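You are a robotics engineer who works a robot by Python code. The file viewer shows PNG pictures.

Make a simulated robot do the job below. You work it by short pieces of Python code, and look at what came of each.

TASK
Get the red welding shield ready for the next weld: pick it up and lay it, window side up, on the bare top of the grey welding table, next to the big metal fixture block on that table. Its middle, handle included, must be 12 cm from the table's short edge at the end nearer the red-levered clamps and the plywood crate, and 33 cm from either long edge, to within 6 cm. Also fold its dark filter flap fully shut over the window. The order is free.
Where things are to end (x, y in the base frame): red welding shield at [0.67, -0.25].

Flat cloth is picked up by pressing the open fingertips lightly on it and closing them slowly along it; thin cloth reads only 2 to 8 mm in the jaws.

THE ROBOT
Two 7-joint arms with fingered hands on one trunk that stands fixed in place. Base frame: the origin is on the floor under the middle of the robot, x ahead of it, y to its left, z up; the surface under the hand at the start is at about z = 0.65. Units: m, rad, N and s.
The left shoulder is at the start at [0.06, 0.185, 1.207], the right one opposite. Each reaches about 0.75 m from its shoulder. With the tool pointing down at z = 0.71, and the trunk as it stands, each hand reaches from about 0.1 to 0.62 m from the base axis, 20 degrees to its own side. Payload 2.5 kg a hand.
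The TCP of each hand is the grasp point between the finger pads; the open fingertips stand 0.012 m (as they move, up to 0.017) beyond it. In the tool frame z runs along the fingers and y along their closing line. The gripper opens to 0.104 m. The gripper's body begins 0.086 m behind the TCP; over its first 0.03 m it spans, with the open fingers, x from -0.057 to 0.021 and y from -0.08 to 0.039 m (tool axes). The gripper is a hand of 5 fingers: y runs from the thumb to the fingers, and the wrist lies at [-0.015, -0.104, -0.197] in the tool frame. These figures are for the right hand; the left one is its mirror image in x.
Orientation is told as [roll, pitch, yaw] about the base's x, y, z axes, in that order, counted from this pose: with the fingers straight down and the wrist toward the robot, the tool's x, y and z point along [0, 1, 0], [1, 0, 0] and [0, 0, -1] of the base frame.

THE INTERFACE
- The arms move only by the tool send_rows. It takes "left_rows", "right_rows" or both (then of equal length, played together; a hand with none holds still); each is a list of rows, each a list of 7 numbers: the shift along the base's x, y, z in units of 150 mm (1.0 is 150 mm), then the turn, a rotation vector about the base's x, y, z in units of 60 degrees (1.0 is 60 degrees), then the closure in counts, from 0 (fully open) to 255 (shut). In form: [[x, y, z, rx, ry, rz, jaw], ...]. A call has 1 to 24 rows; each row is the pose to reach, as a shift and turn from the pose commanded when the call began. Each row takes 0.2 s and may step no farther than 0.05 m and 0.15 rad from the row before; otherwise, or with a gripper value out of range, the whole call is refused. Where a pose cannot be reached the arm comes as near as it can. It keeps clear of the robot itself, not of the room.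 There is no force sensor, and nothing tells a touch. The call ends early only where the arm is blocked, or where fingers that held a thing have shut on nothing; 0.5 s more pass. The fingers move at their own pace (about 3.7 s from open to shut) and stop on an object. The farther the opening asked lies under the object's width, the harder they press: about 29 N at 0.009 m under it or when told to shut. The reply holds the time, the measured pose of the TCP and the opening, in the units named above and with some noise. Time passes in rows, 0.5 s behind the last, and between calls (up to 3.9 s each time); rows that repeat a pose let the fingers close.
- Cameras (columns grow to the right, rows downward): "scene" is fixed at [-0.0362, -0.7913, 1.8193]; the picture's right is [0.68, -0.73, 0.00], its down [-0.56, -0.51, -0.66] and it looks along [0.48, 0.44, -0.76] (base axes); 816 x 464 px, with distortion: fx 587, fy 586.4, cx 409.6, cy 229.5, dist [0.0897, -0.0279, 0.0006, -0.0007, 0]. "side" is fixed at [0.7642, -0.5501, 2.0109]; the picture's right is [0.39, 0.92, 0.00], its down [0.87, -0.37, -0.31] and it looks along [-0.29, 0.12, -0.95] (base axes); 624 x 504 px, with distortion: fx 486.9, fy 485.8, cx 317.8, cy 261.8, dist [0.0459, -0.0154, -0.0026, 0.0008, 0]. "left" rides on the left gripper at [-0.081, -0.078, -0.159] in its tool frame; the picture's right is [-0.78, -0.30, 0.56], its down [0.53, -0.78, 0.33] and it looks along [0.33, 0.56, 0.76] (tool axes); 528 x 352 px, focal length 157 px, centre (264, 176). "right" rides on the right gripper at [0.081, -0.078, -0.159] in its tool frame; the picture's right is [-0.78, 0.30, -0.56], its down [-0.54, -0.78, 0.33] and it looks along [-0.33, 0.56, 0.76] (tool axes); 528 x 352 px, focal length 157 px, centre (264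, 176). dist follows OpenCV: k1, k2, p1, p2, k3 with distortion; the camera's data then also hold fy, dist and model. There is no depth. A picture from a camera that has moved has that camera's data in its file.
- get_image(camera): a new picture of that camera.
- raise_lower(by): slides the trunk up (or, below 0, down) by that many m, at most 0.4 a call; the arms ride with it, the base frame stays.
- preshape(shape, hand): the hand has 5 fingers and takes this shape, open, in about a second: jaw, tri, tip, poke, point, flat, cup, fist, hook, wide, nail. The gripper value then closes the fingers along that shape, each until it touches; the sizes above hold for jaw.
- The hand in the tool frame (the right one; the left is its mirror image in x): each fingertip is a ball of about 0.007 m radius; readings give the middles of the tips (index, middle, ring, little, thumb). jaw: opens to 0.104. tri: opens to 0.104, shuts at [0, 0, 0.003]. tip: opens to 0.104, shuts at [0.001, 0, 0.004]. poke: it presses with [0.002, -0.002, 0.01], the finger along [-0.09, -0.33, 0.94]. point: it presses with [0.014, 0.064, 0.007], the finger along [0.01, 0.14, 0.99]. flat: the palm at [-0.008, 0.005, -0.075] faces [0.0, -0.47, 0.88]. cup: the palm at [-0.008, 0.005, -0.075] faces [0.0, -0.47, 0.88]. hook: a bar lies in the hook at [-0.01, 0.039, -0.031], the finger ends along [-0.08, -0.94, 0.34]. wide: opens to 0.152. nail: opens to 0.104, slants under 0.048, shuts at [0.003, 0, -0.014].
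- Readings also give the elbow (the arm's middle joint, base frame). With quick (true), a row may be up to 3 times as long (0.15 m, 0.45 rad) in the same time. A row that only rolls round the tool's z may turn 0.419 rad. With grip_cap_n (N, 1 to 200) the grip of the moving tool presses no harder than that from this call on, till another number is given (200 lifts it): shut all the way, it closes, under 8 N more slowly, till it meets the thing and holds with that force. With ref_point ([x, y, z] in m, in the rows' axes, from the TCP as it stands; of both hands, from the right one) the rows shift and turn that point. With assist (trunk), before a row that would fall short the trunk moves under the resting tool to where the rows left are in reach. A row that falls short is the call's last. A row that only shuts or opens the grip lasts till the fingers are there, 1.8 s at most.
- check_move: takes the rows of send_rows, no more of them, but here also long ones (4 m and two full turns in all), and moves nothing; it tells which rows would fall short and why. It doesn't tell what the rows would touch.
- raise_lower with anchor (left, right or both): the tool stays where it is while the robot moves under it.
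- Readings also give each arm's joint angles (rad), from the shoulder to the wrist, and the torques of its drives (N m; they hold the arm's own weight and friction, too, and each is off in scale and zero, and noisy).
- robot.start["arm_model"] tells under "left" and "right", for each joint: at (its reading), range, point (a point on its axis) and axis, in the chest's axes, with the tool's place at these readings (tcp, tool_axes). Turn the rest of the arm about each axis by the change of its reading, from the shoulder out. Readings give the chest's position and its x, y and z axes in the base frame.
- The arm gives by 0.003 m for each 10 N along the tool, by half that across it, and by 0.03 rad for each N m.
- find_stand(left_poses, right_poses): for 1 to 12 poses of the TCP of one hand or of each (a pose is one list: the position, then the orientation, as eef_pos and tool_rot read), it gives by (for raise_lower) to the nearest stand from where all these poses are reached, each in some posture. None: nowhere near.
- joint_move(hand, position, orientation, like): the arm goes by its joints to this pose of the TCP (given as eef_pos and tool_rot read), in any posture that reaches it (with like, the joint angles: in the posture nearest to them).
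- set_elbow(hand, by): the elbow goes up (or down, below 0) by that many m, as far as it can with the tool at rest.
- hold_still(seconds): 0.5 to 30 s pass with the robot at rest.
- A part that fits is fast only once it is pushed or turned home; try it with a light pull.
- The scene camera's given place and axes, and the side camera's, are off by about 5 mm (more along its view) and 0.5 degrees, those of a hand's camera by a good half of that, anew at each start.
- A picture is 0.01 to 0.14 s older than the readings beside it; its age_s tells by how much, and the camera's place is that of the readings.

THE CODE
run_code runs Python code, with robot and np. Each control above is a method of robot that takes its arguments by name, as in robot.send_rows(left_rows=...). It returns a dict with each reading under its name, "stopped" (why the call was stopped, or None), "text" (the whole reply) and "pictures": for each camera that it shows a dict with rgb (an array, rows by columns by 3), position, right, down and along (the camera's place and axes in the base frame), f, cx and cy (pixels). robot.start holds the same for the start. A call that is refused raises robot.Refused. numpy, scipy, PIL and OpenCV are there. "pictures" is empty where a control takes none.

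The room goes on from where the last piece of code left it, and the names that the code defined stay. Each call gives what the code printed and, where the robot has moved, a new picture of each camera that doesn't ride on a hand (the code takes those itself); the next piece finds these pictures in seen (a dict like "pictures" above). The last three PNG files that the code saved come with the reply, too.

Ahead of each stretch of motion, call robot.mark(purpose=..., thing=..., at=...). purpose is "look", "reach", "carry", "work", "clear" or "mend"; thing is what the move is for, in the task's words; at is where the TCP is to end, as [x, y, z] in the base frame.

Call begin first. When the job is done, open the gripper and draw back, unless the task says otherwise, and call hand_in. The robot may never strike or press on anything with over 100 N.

Request:
begin()

```text
The code runs in /workdir/runs/start0.
clock: 0.0
left_eef_pos: [0.4052, -0.0326, 1.2726]
left_tool_rot: [0.001, -0.001, 0.003]
left_gripper_width: 0.1036
left_shape: jaw
left_fingertips: [[-0.006, 0.0581, 0.0034], [0.0108, 0.0587, 0.0043], [0.0282, 0.0597, 0.0001], [0.0432, 0.0563, -0.0188], [0.0003, -0.0589, 0.0018]]
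left_joint angles: [2.429, 0.223, -1.595, 1.518, -1.367, 1.602, -1.843]
left_joint torques: [6.75, 1.61, 2.63, -2.19, -0.82, -0.25, -0.02]
left_elbow: [0.2359, 0.2243, 1.4094]
right_eef_pos: [0.2379, -0.3305, 1.2777]
right_tool_rot: [0.0, 0.001, 0.0]
right_gripper_width: 0.1037
right_shape: jaw
right_fingertips: [[0.0058, 0.0577, 0.0029], [-0.0112, 0.0585, 0.0046], [-0.028, 0.0591, 0.0005], [-0.0427, 0.0571, -0.0193], [-0.0003, -0.0591, 0.0024]]
right_joint angles: [0.93, 1.941, 0.155, 1.993, 2.094, -1.81, 0.463]
right_joint torques: [1.31, 4.85, 1.83, -3.37, -0.3, 0.92, -0.02]
right_elbow: [-0.008, -0.434, 1.2865]
trunk travel left (down, up): [-0.762, 0.088]
chest position: [0.0029, -0.0015, 1.2068]
chest axes: [[1.0, 0.0, -0.0021], [0.0, 1.0, 0.0019], [0.0021, -0.0019, 1.0]]
at 0 s; pictures: scene, side
```

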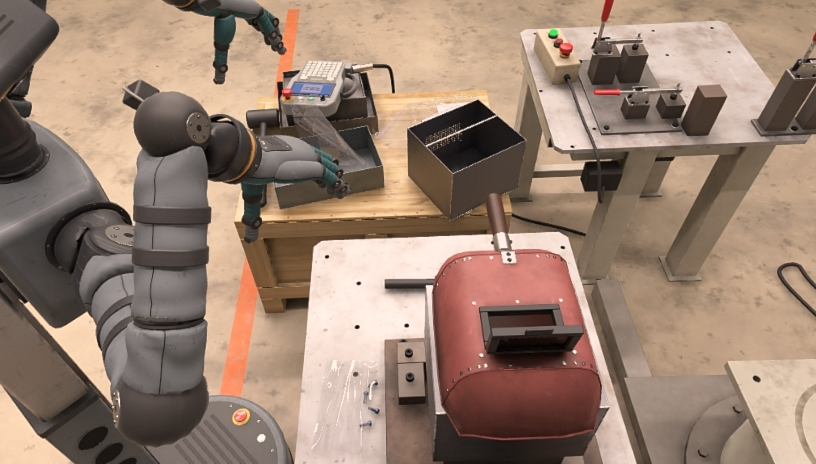

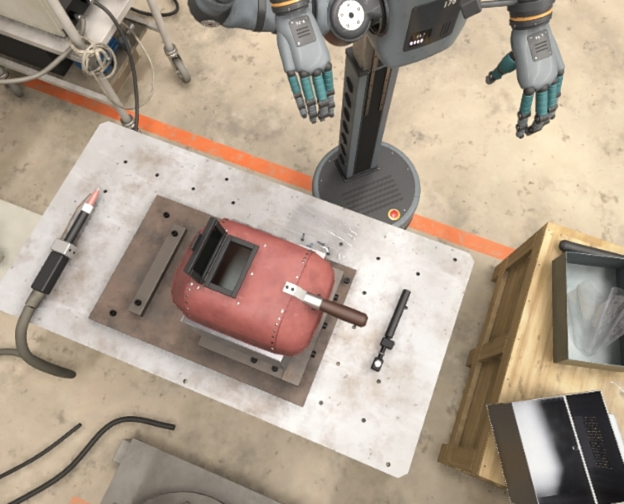

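```python
import numpy as np, cv2, json
from PIL import Image
print(robot.start.keys())
print(json.dumps(robot.start['arm_model'],default=str)[:6000])
P={}
for c in ['scene','side','left','right']:
    r=robot.get_image(camera=c)
    p=r['pictures'][c]; P[c]=p
    print(c,{k:(v if k!='rgb' else v.shape) for k,v in p.items()})
def up(p,name,s=2,box=None):
    im=p['rgb'] if isinstance(p,dict) else p
    if box: im=im[box[1]:box[3],box[0]:box[2]]
    im=cv2.resize(np.ascontiguousarray(im).astype(np.uint8),None,fx=s,fy=s,interpolation=cv2.INTER_CUBIC)
    Image.fromarray(im).save(name)
up(P['scene'],'scene.png',2);up(P['side'],'side.png',2.5);up(P['right'],'right.png',2.5)
```

```text
dict_keys(['stopped', 'text', 'clock', 'left_eef_pos', 'left_tool_rot', 'left_gripper_width', 'left_shape', 'left_fingertips', 'left_joint angles', 'left_joint torques', 'left_elbow', 'right_eef_pos', 'right_tool_rot', 'right_gripper_width', 'right_shape', 'right_fingertips', 'right_joint angles', 'right_joint torques', 'right_elbow', 'trunk travel left (down, up)', 'chest position', 'chest axes', 'pictures', 'arm_model'])
{"left": {"at": [2.42897, 0.22288, -1.59593, 1.51826, -1.36607, 1.60204, -1.84272], "range": [[-1.15192, 2.96706], [-0.40143, 2.56563], [-2.56563, 2.56563], [0.03491, 2.51327], [-2.86234, 2.86234], [-2.00713, 2.00713], [-3.00197, 3.00197]], "point": [[0.0575, 0.1271, -0.0002], [0.0575, 0.1873, -0.0003], [0.109, 0.2053, 0.0596], [0.2325, 0.2278, 0.2023], [0.2611, 0.1548, 0.2325], [0.2951, -0.0119, 0.2657], [0.3284, -0.0121, 0.2219]], "axis": [[0.0, -1.0, 0.0019], [-0.758, 0.0012, 0.6522], [-0.6361, -0.2224, -0.7389], [0.7542, 0.0233, -0.6563], [-0.1964, 0.9616, -0.1915], [0.7669, 0.2723, 0.5811], [-0.6046, 0.0027, 0.7965]], "slides": [false, false, false, false, false, false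, false], "tcp": [0.4003, -0.0277, 0.0689], "tool_axes": [[-0.0015, 1.0, -0.0046], [1.0, 0.0015, 0.0034], [0.0035, -0.0046, -1.0]]}, "right": {"at": [0.93078, 1.94046, 0.15499, 1.99386, 2.09474, -1.80938, 0.46199], "range": [[-1.15192, 2.96706], [-0.40143, 2.56563], [-2.56563, 2.56563], [0.03491, 2.51327], [-2.86234, 2.86234], [-2.00713, 2.00713], [-3.00197, 3.00197]], "point": [[0.0575, -0.1225, 0.0003], [0.0575, -0.1827, 0.0004], [0.034, -0.2582, 0.018], [-0.0114, -0.4332, 0.0766], [0.0321, -0.4143, 0.1459], [0.1275, -0.3388, 0.2695], [0.1607, -0.339, 0.2257]], "axis": [[0.0, -1.0, 0.0019], [-0.5956, -0.0015, -0.8033], [-0.2903, -0.932, 0.217], [-0.832, 0.3578, 0.424], [0.5503, 0.435, 0.7127], [0.3552, -0.8944, 0.2717], [0.6042, -0.0021, -0.7968]], "slides": [false, false, false, false, false, false, false], "tcp": [0.2325, -0.3244, 0.0725], "tool_axes": [[-0.0001, 1.0, -0.0027], [1.0, 0.0001, 0.003], [0.003, -0.0027, -1.0]]}}
scene {'position': array([-0.0362, -0.7913,  1.8193]), 'right': array([ 0.6782, -0.7349,  0.    ]), 'down': array([-0.5551, -0.5123, -0.6553]), 'along': array([ 0.4816,  0.4445, -0.7553]), 'f': 587.0, 'cx': 409.6, 'cy': 229.5, 'fy': 586.4, 'dist': array([ 0.0897, -0.0279,  0.0006, -0.0007,  0.    ]), 'model': 'radial', 'age_s': 0.02, 'rgb': (464, 816, 3)}
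side {'position': array([ 0.7642, -0.5501,  2.0109]), 'right': array([0.3926, 0.9197, 0.    ]), 'down': array([ 0.8741, -0.3731, -0.311 ]), 'along': array([-0.286 ,  0.1221, -0.9504]), 'f': 486.9, 'cx': 317.8, 'cy': 261.8, 'fy': 485.8, 'dist': array([ 0.0459, -0.0154, -0.0026,  0.0008,  0.    ]), 'model': 'radial', 'age_s': 0.043, 'rgb': (504, 624, 3)}
left {'position': array([ 0.3281, -0.1144,  1.4346]), 'right': array([-0.2943, -0.7774, -0.5559]), 'down': array([-0.7787,  0.5323, -0.3321]), 'along': array([ 0.5542,  0.3352, -0.762 ]), 'f': 157.1, 'cx': 264.0, 'cy': 176.0, 'age_s': 0.04, 'rgb': (352, 528, 3)}
right {'position': array([ 0.1609, -0.2492,  1.4365]), 'right': array([ 0.2953, -0.7769,  0.5561]), 'down': array([-0.7767, -0.5342, -0.3337]), 'along': array([ 0.5563, -0.3334, -0.7611]), 'f': 157.1, 'cx': 264.0, 'cy': 176.0, 'age_s': 0.023, 'rgb': (352, 528, 3)}
at 0 s; pictures: scene.png, side.png, right.png
```

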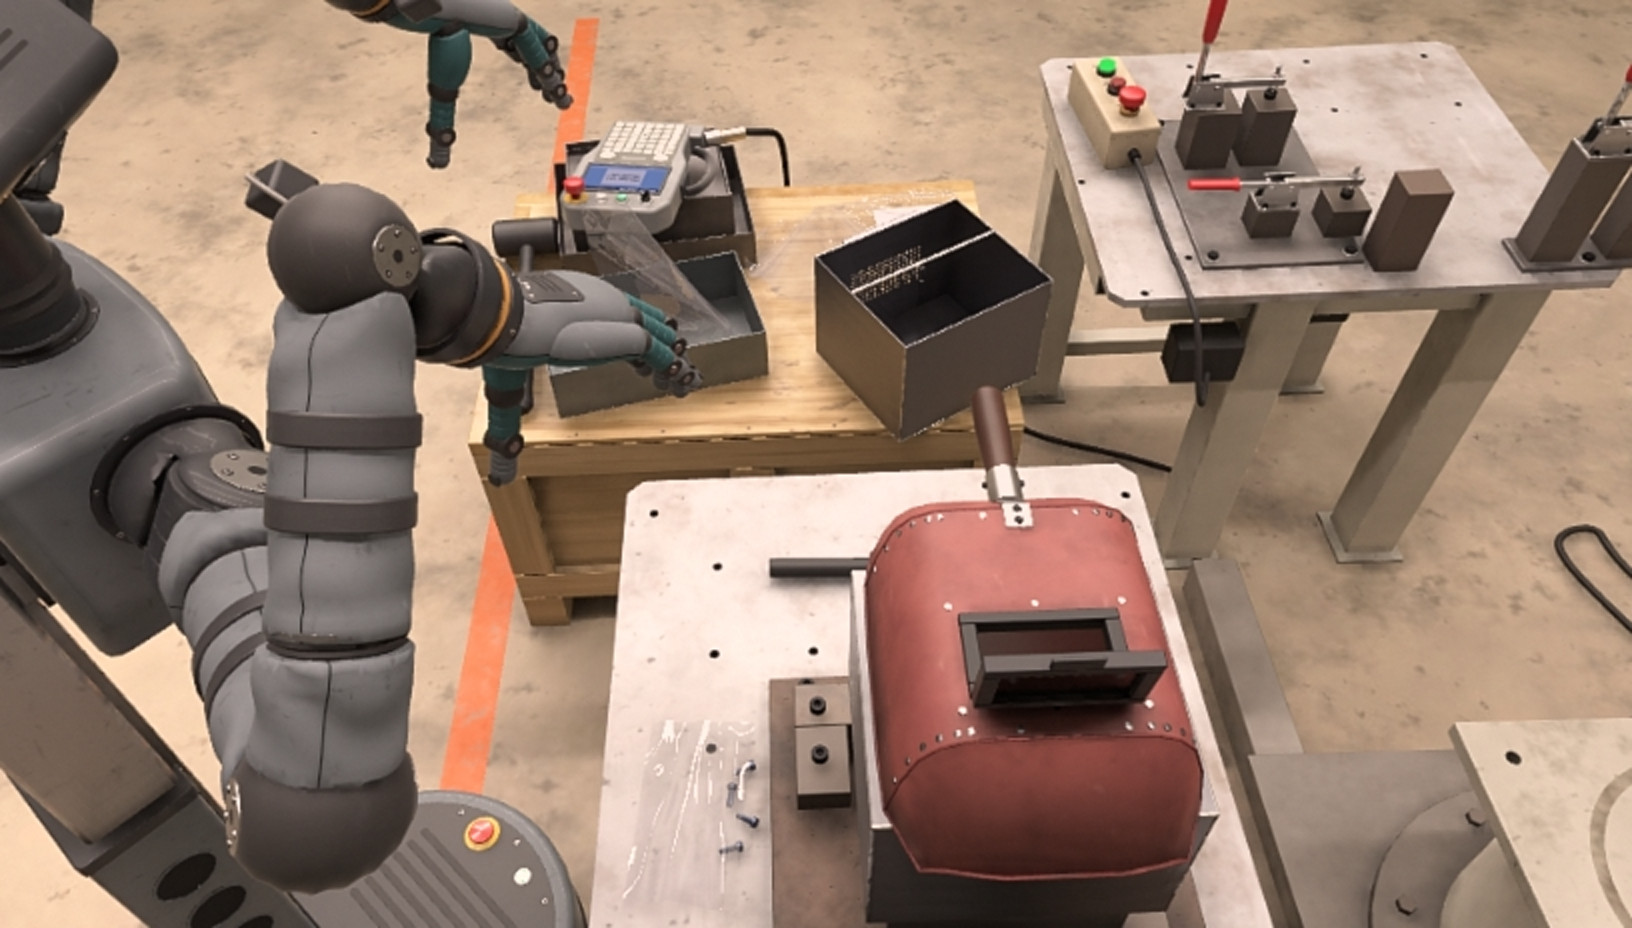

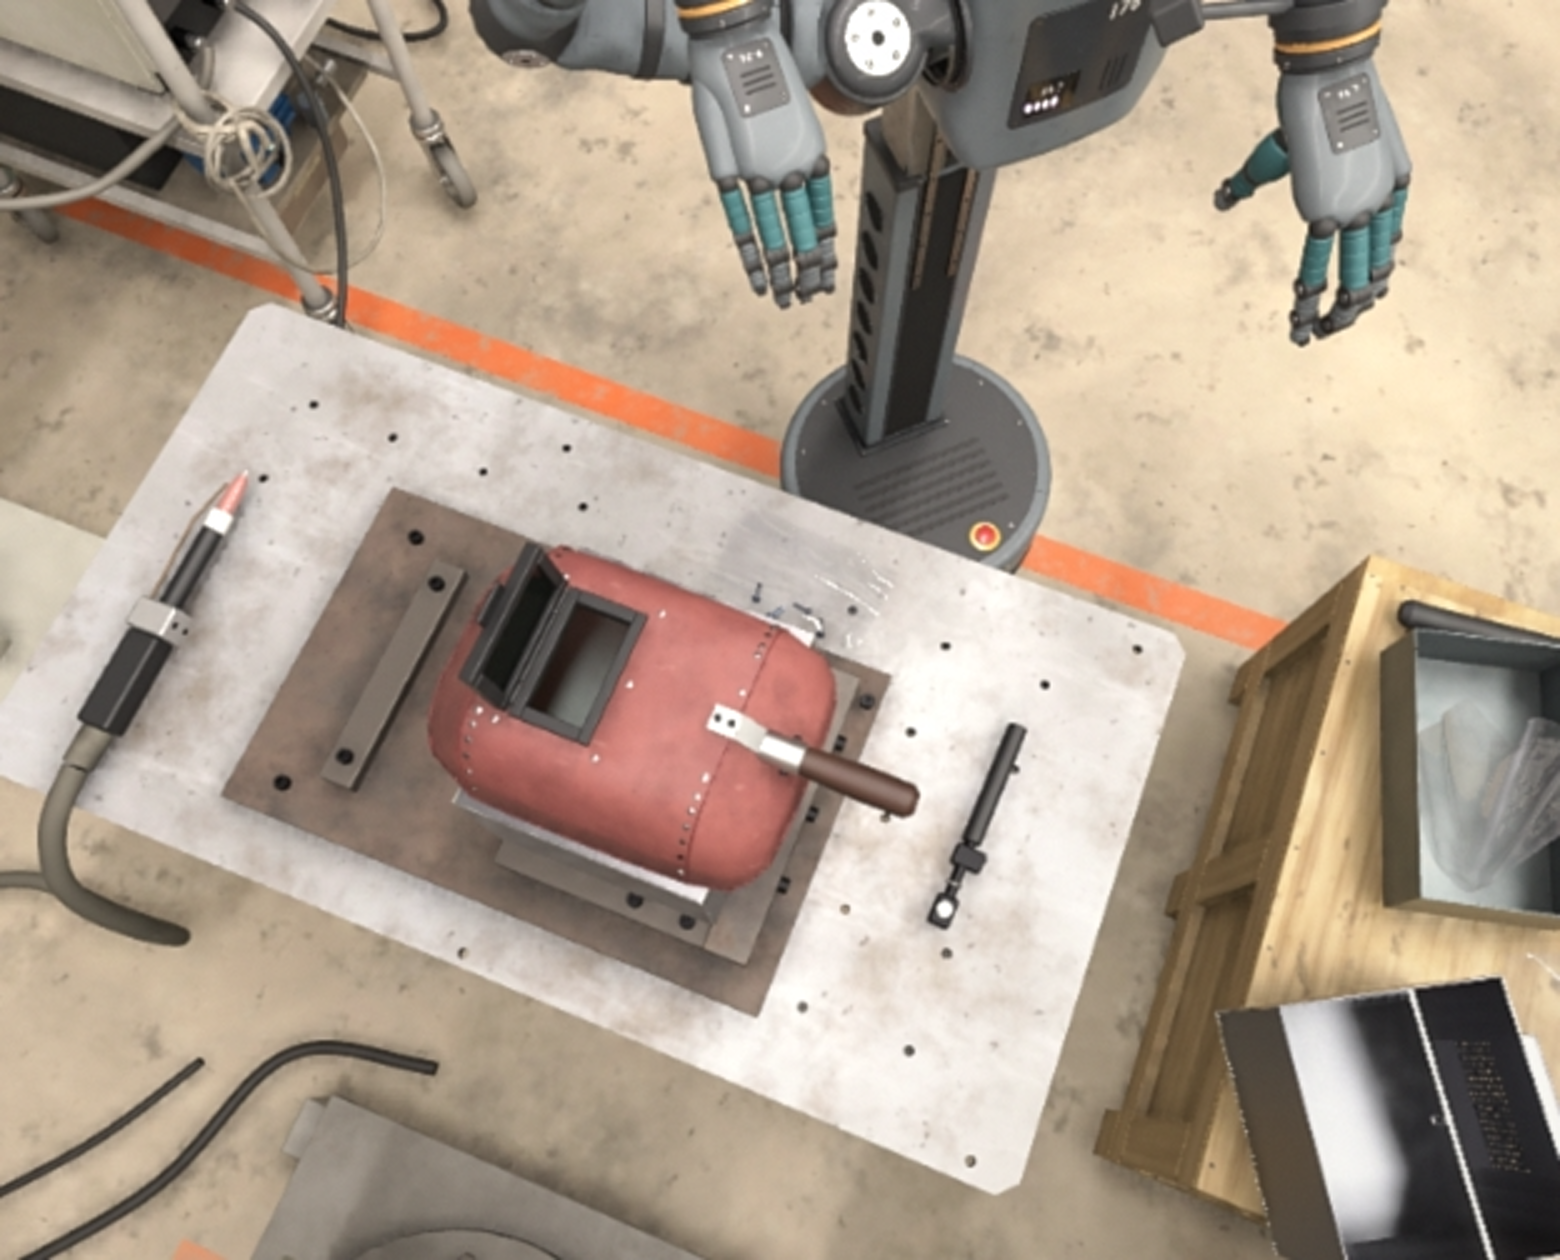

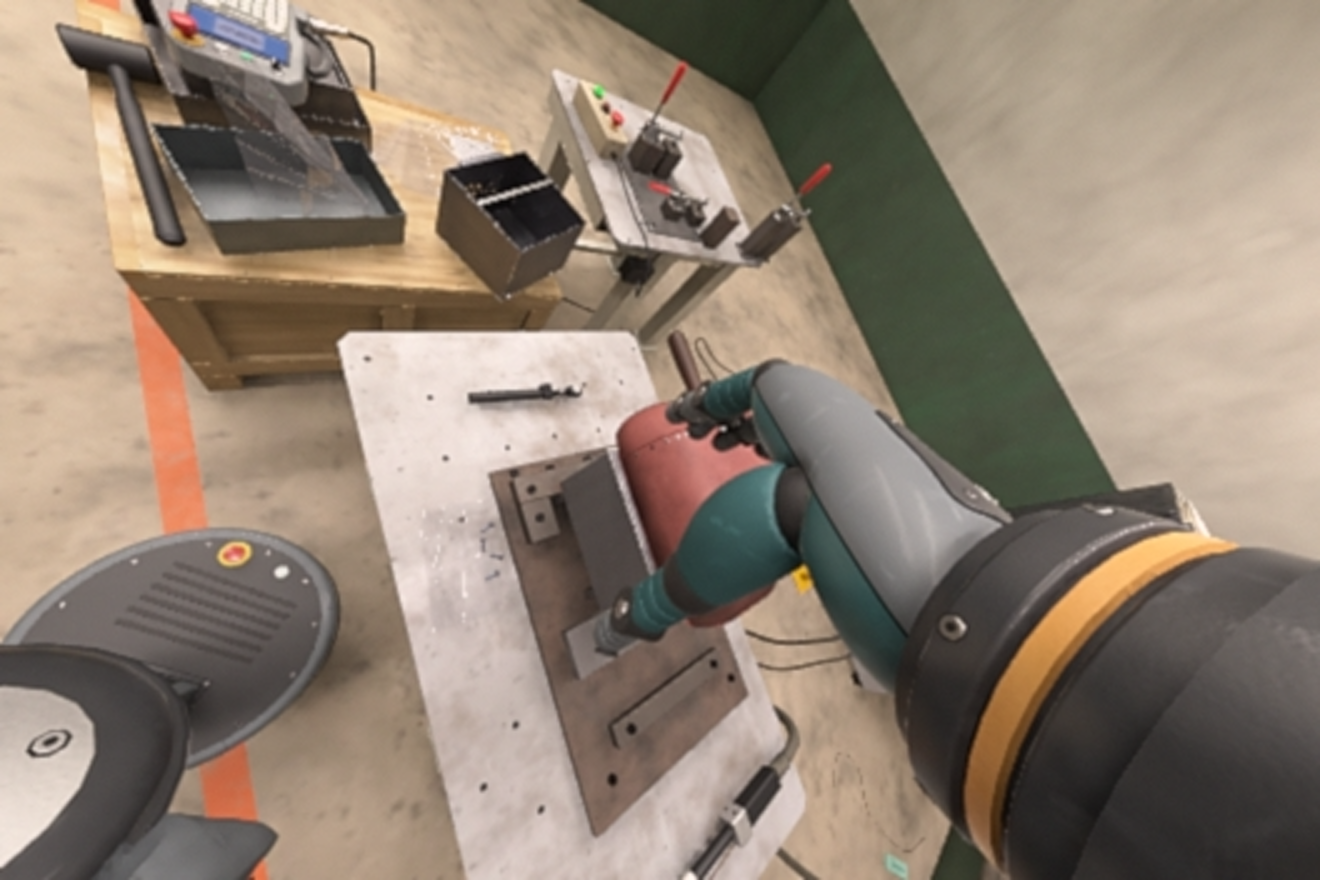

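```python
def KD(p):
    K=np.array([[p['f'],0,p['cx']],[0,p.get('fy',p['f']),p['cy']],[0,0,1.]]);D=np.array(p.get('dist',np.zeros(5)),float);return K,D
def Rm(p): return np.array([p['right'],p['down'],p['along']],float)
def ray(p,uv):
    K,D=KD(p);n=cv2.undistortPoints(np.array([[uv]],float),K,D)[0,0]
    d=Rm(p).T@np.array([n[0],n[1],1]);return np.array(p['position'],float),d/np.linalg.norm(d)
def onz(p,uv,z):
    o,d=ray(p,uv);return o+d*(z-o[2])/d[2]
def proj(p,X):
    K,D=KD(p);X=np.atleast_2d(X);c=(X-p['position'])@Rm(p).T
    return cv2.projectPoints(c.astype(float),np.zeros(3),np.zeros(3),K,D)[0][:,0]
def tri(*obs):
    A=np.zeros((3,3));b=np.zeros(3);rs=[]
    for p,uv in obs:
        o,d=ray(p,uv);M=np.eye(3)-np.outer(d,d);A+=M;b+=M@o;rs.append((M,o))
    X=np.linalg.solve(A,b);return X,[round(float(np.linalg.norm(M@(X-o))),4) for M,o in rs]
np.set_printoptions(precision=4,suppress=True,linewidth=160)
# average several frames
def avg(c,n=8):
    ims=[]
    for i in range(n):
        p=robot.get_image(camera=c)['pictures'][c];ims.append(p['rgb'].astype(float))
    p=dict(p);p['rgb']=np.clip(np.mean(ims,0),0,255).astype(np.uint8);return p
for c in P: P[c]=avg(c,4)
sc,sd,rt,lf=P['scene'],P['side'],P['right'],P['left']
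up(lf,'left.png',2.5)
up(sd,'a.png',6,(160,200,430,420));up(sc,'b.png',5,(370,180,640,464))
print(proj(sd,[0.67,-0.25,0.65]))
```

```text
[[403.7642 343.8532]]
at 0 s; pictures: left.png, a.png, b.png
```

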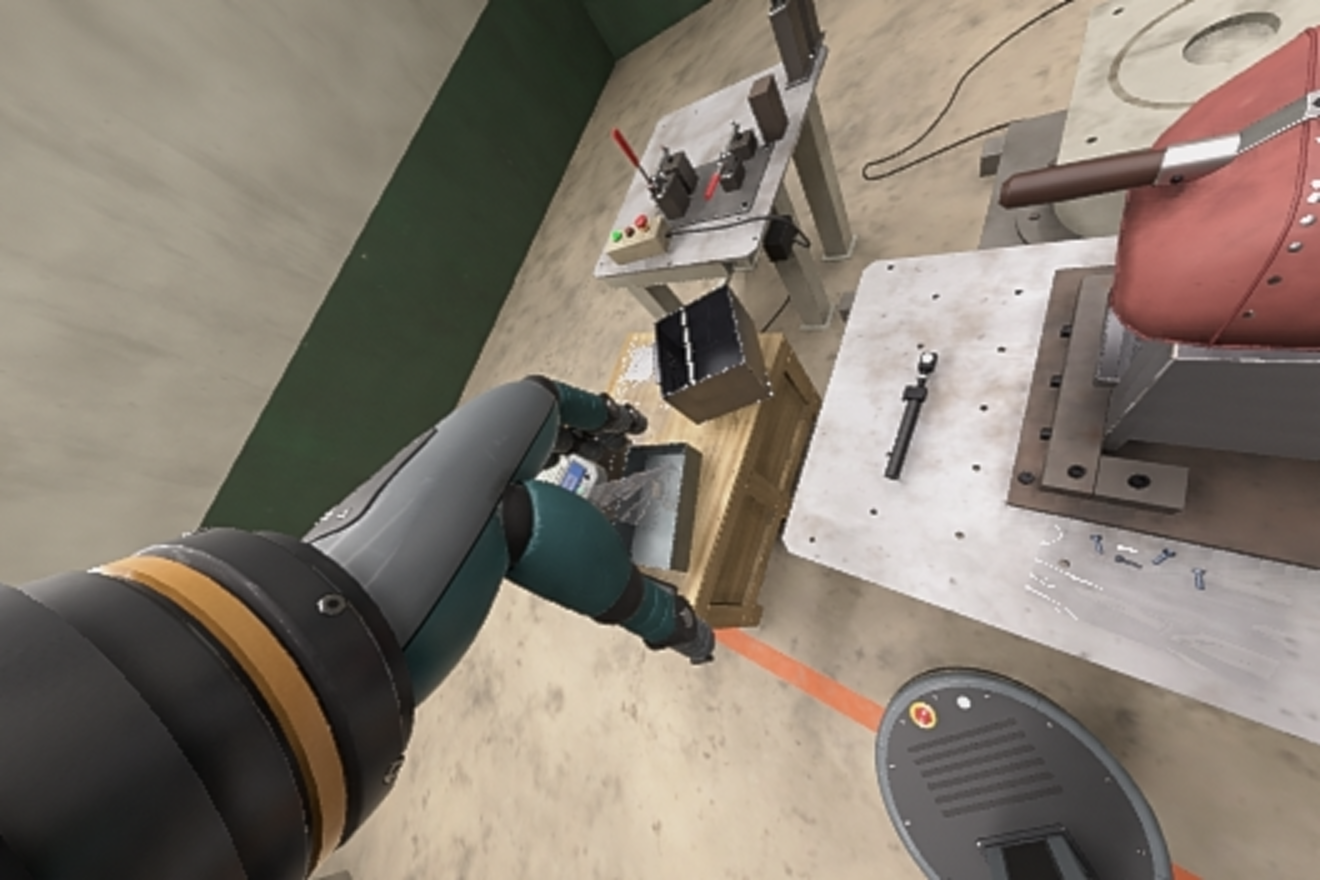

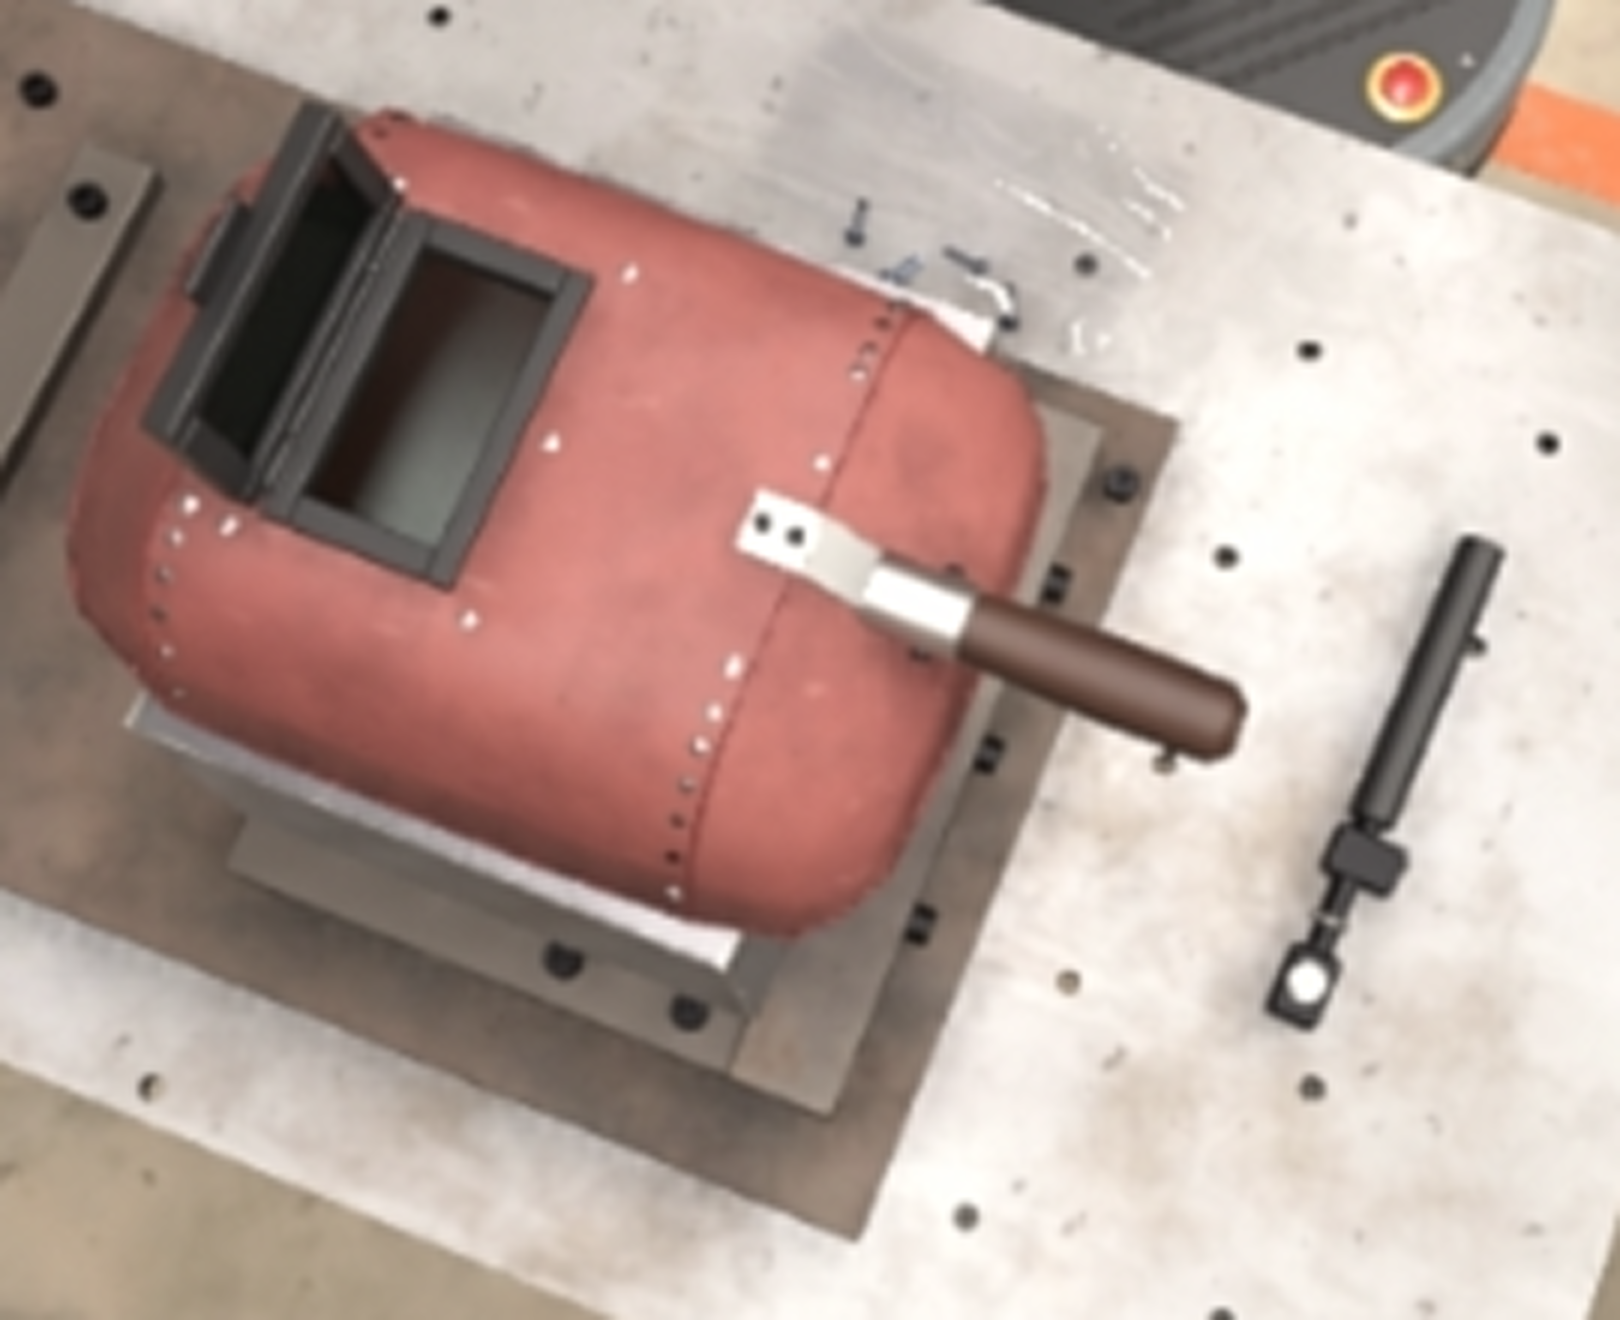

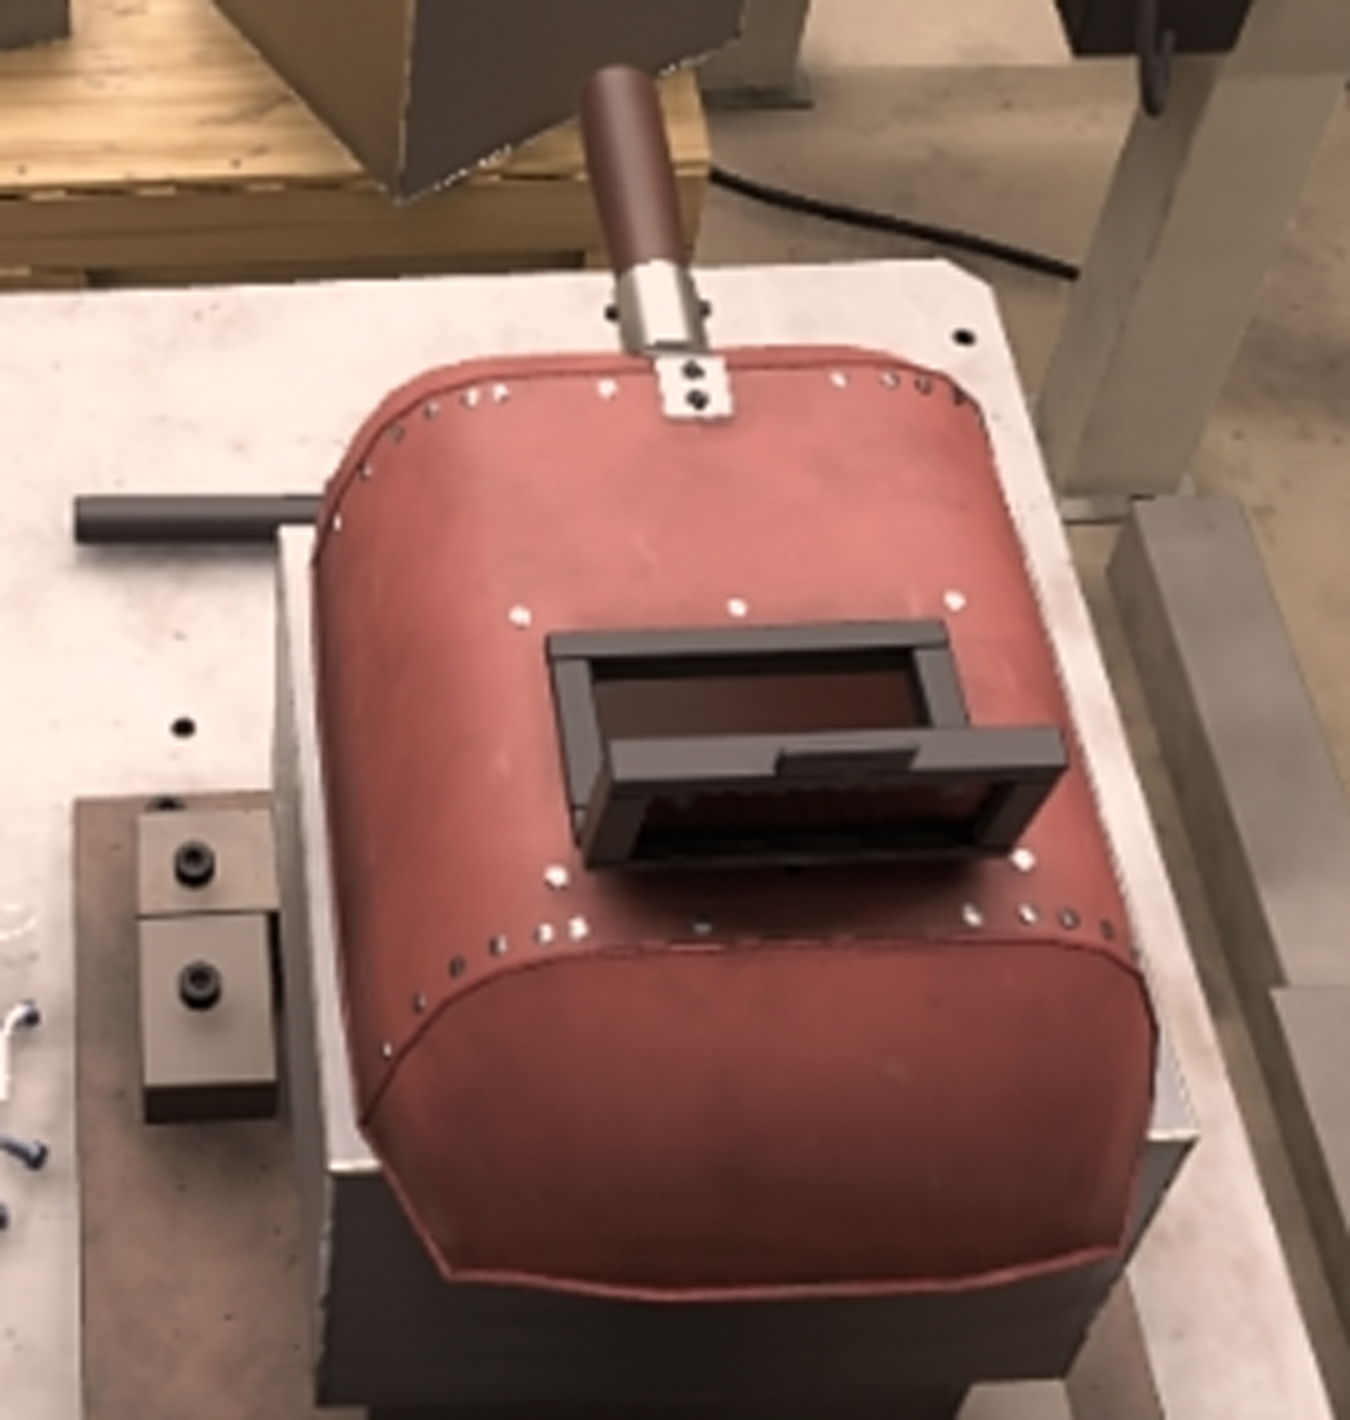

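```python
def U(x,y,s,o=(0,0)): return (o[0]+(x+.5)/s-.5,o[1]+(y+.5)/s-.5)
A=lambda x,y:(sd,U(x,y,6,(160,200)));B=lambda x,y:(sc,U(x,y,5,(370,180)))
SD=lambda x,y:(sd,U(x,y,2.5));SC=lambda x,y:(sc,U(x,y,2));L=lambda x,y:(lf,U(x,y,2.5));R_=lambda x,y:(rt,U(x,y,2.5))
pts={
's1':[A(762,523),B(698,400)],'s2':[A(795,536),B(693,371)],
'r1':[A(629,273),B(519,615)],'r2':[A(551,442),B(737,607)],'r3':[A(469,620),B(954,600)],'r4':[A(399,184),B(555,876)],'r5':[A(229,525),B(1023,859)],
'w1':[A(594,276),B(548,636)],'w2':[A(447,590),B(945,622)],
'f1':[A(305,102),B(612,780)],'f2':[A(142,430),B(1066,765)],'f3':[A(335,112),B(608,740)],'f4':[A(172,443),B(1060,728)],
'hend':[A(1238,722),B(615,80),L(1003,195)],'hfer':[A(968,625),B(652,280),L(1163,167)],
'b1':[A(997,320),B(280,527),L(1175,347)],'b2':[A(125,718),B(1195,1137)],
'h1':[SD(1137,649),SC(654,513),L(812,540),R_(367,358)],
'h2':[SD(1045,684),SC(717,566),L(873,512),R_(430,397)],
'h3':[SD(945,646),SC(714,653),L(959,535),R_(445,458)],
'h4':[SD(911,732),SC(813,651),L(976,467),R_(507,447)],
'h5':[SD(970,1161),SC(1126,494),L(890,267),R_(622,382)],
'h6':[SD(909,1050),L(935,297)],'h7':[SD(803,1007),L(1018,292)],'h8':[SD(845,909),L(1001,349)],
'wr_end':[A(1480,545),B(77,518),L(891,477),R_(469,398)],
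'wr_head':[A(1306,983),L(928,359),R_(574,388)],
'pl1':[A(1180,420),B(75,800),L(1008,500),R_(490,472)],'pl2':[A(858,1240),L(1057,269)],
'bolt':[B(194,860),L(1076,471),R_(532,489)],
}
X={}
for k,v in pts.items():
    X[k],e=tri(*v);print(k,X[k],e)
```

```text
s1 [ 0.5049 -0.5091  1.0672] [0.002, 0.002]
s2 [ 0.5134 -0.5007  1.0673] [0.0021, 0.0021]
r1 [ 0.4027 -0.5174  1.0631] [0.0018, 0.0018]
r2 [ 0.4497 -0.5643  1.064 ] [0.0024, 0.0024]
r3 [ 0.4969 -0.6112  1.0641] [0.0024, 0.0024]
r4 [ 0.3402 -0.5796  1.0618] [0.0024, 0.0024]
r5 [ 0.4347 -0.674   1.0638] [0.0028, 0.0028]
w1 [ 0.4006 -0.5294  1.0666] [0.0023, 0.0023]
w2 [ 0.4856 -0.6143  1.0678] [0.0026, 0.0026]
f1 [ 0.3352 -0.5949  1.1377] [0.0017, 0.0017]
f2 [ 0.4205 -0.6789  1.1375] [0.0023, 0.0023]
f3 [ 0.3432 -0.5872  1.1395] [0.0017, 0.0017]
f4 [ 0.4286 -0.6717  1.1385] [0.0024, 0.0024]
hend [ 0.6291 -0.3818  1.0327] [0.0064, 0.0045, 0.0065]
hfer [ 0.5603 -0.4528  1.0322] [0.0045, 0.0029, 0.0043]
b1 [ 0.4403 -0.3904  0.9565] [0.0057, 0.0045, 0.0082]
b2 [ 0.453  -0.7457  0.9607] [0.0034, 0.0034]
h1 [0.5096 0.005  0.6418] [0.0078, 0.0082, 0.008, 0.0094]
h2 [ 0.5066 -0.114   0.6402] [0.0083, 0.0076, 0.0079, 0.0095]
h3 [ 0.4178 -0.2011  0.6376] [0.0087, 0.0062, 0.0064, 0.0092]
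h4 [ 0.4984 -0.2837  0.6387] [0.0085, 0.0073, 0.0057, 0.0098]
h5 [ 0.9329 -0.4285  0.607 ] [0.0073, 0.0275, 0.0293, 0.0612]
h6 [ 0.8131 -0.4312  0.6391] [0.0074, 0.0074]
h7 [ 0.7284 -0.5189  0.6392] [0.0068, 0.0068]
h8 [ 0.651  -0.4347  0.6402] [0.0071, 0.0071]
wr_end [ 0.5425 -0.1713  0.6537] [0.0086, 0.0068, 0.0073, 0.0085]
wr_head [ 0.6951 -0.3353  0.6748] [0.01, 0.0047, 0.0069]
pl1 [ 0.4304 -0.2811  0.6563] [0.0079, 0.0071, 0.0053, 0.0081]
pl2 [ 0.7182 -0.5685  0.6578] [0.006, 0.006]
bolt [ 0.4311 -0.3583  0.6871] [0.0033, 0.0037, 0.0066]
at 0 s; pictures: none, as the robot has not moved
```

```python
up(lf,'a.png',7,(310,0,528,250));up(rt,'b.png',7,(125,120,345,345));up(sd,'c.png',5,(270,60,570,150))
```

```text
at 0 s; pictures: a.png, b.png, c.png
```

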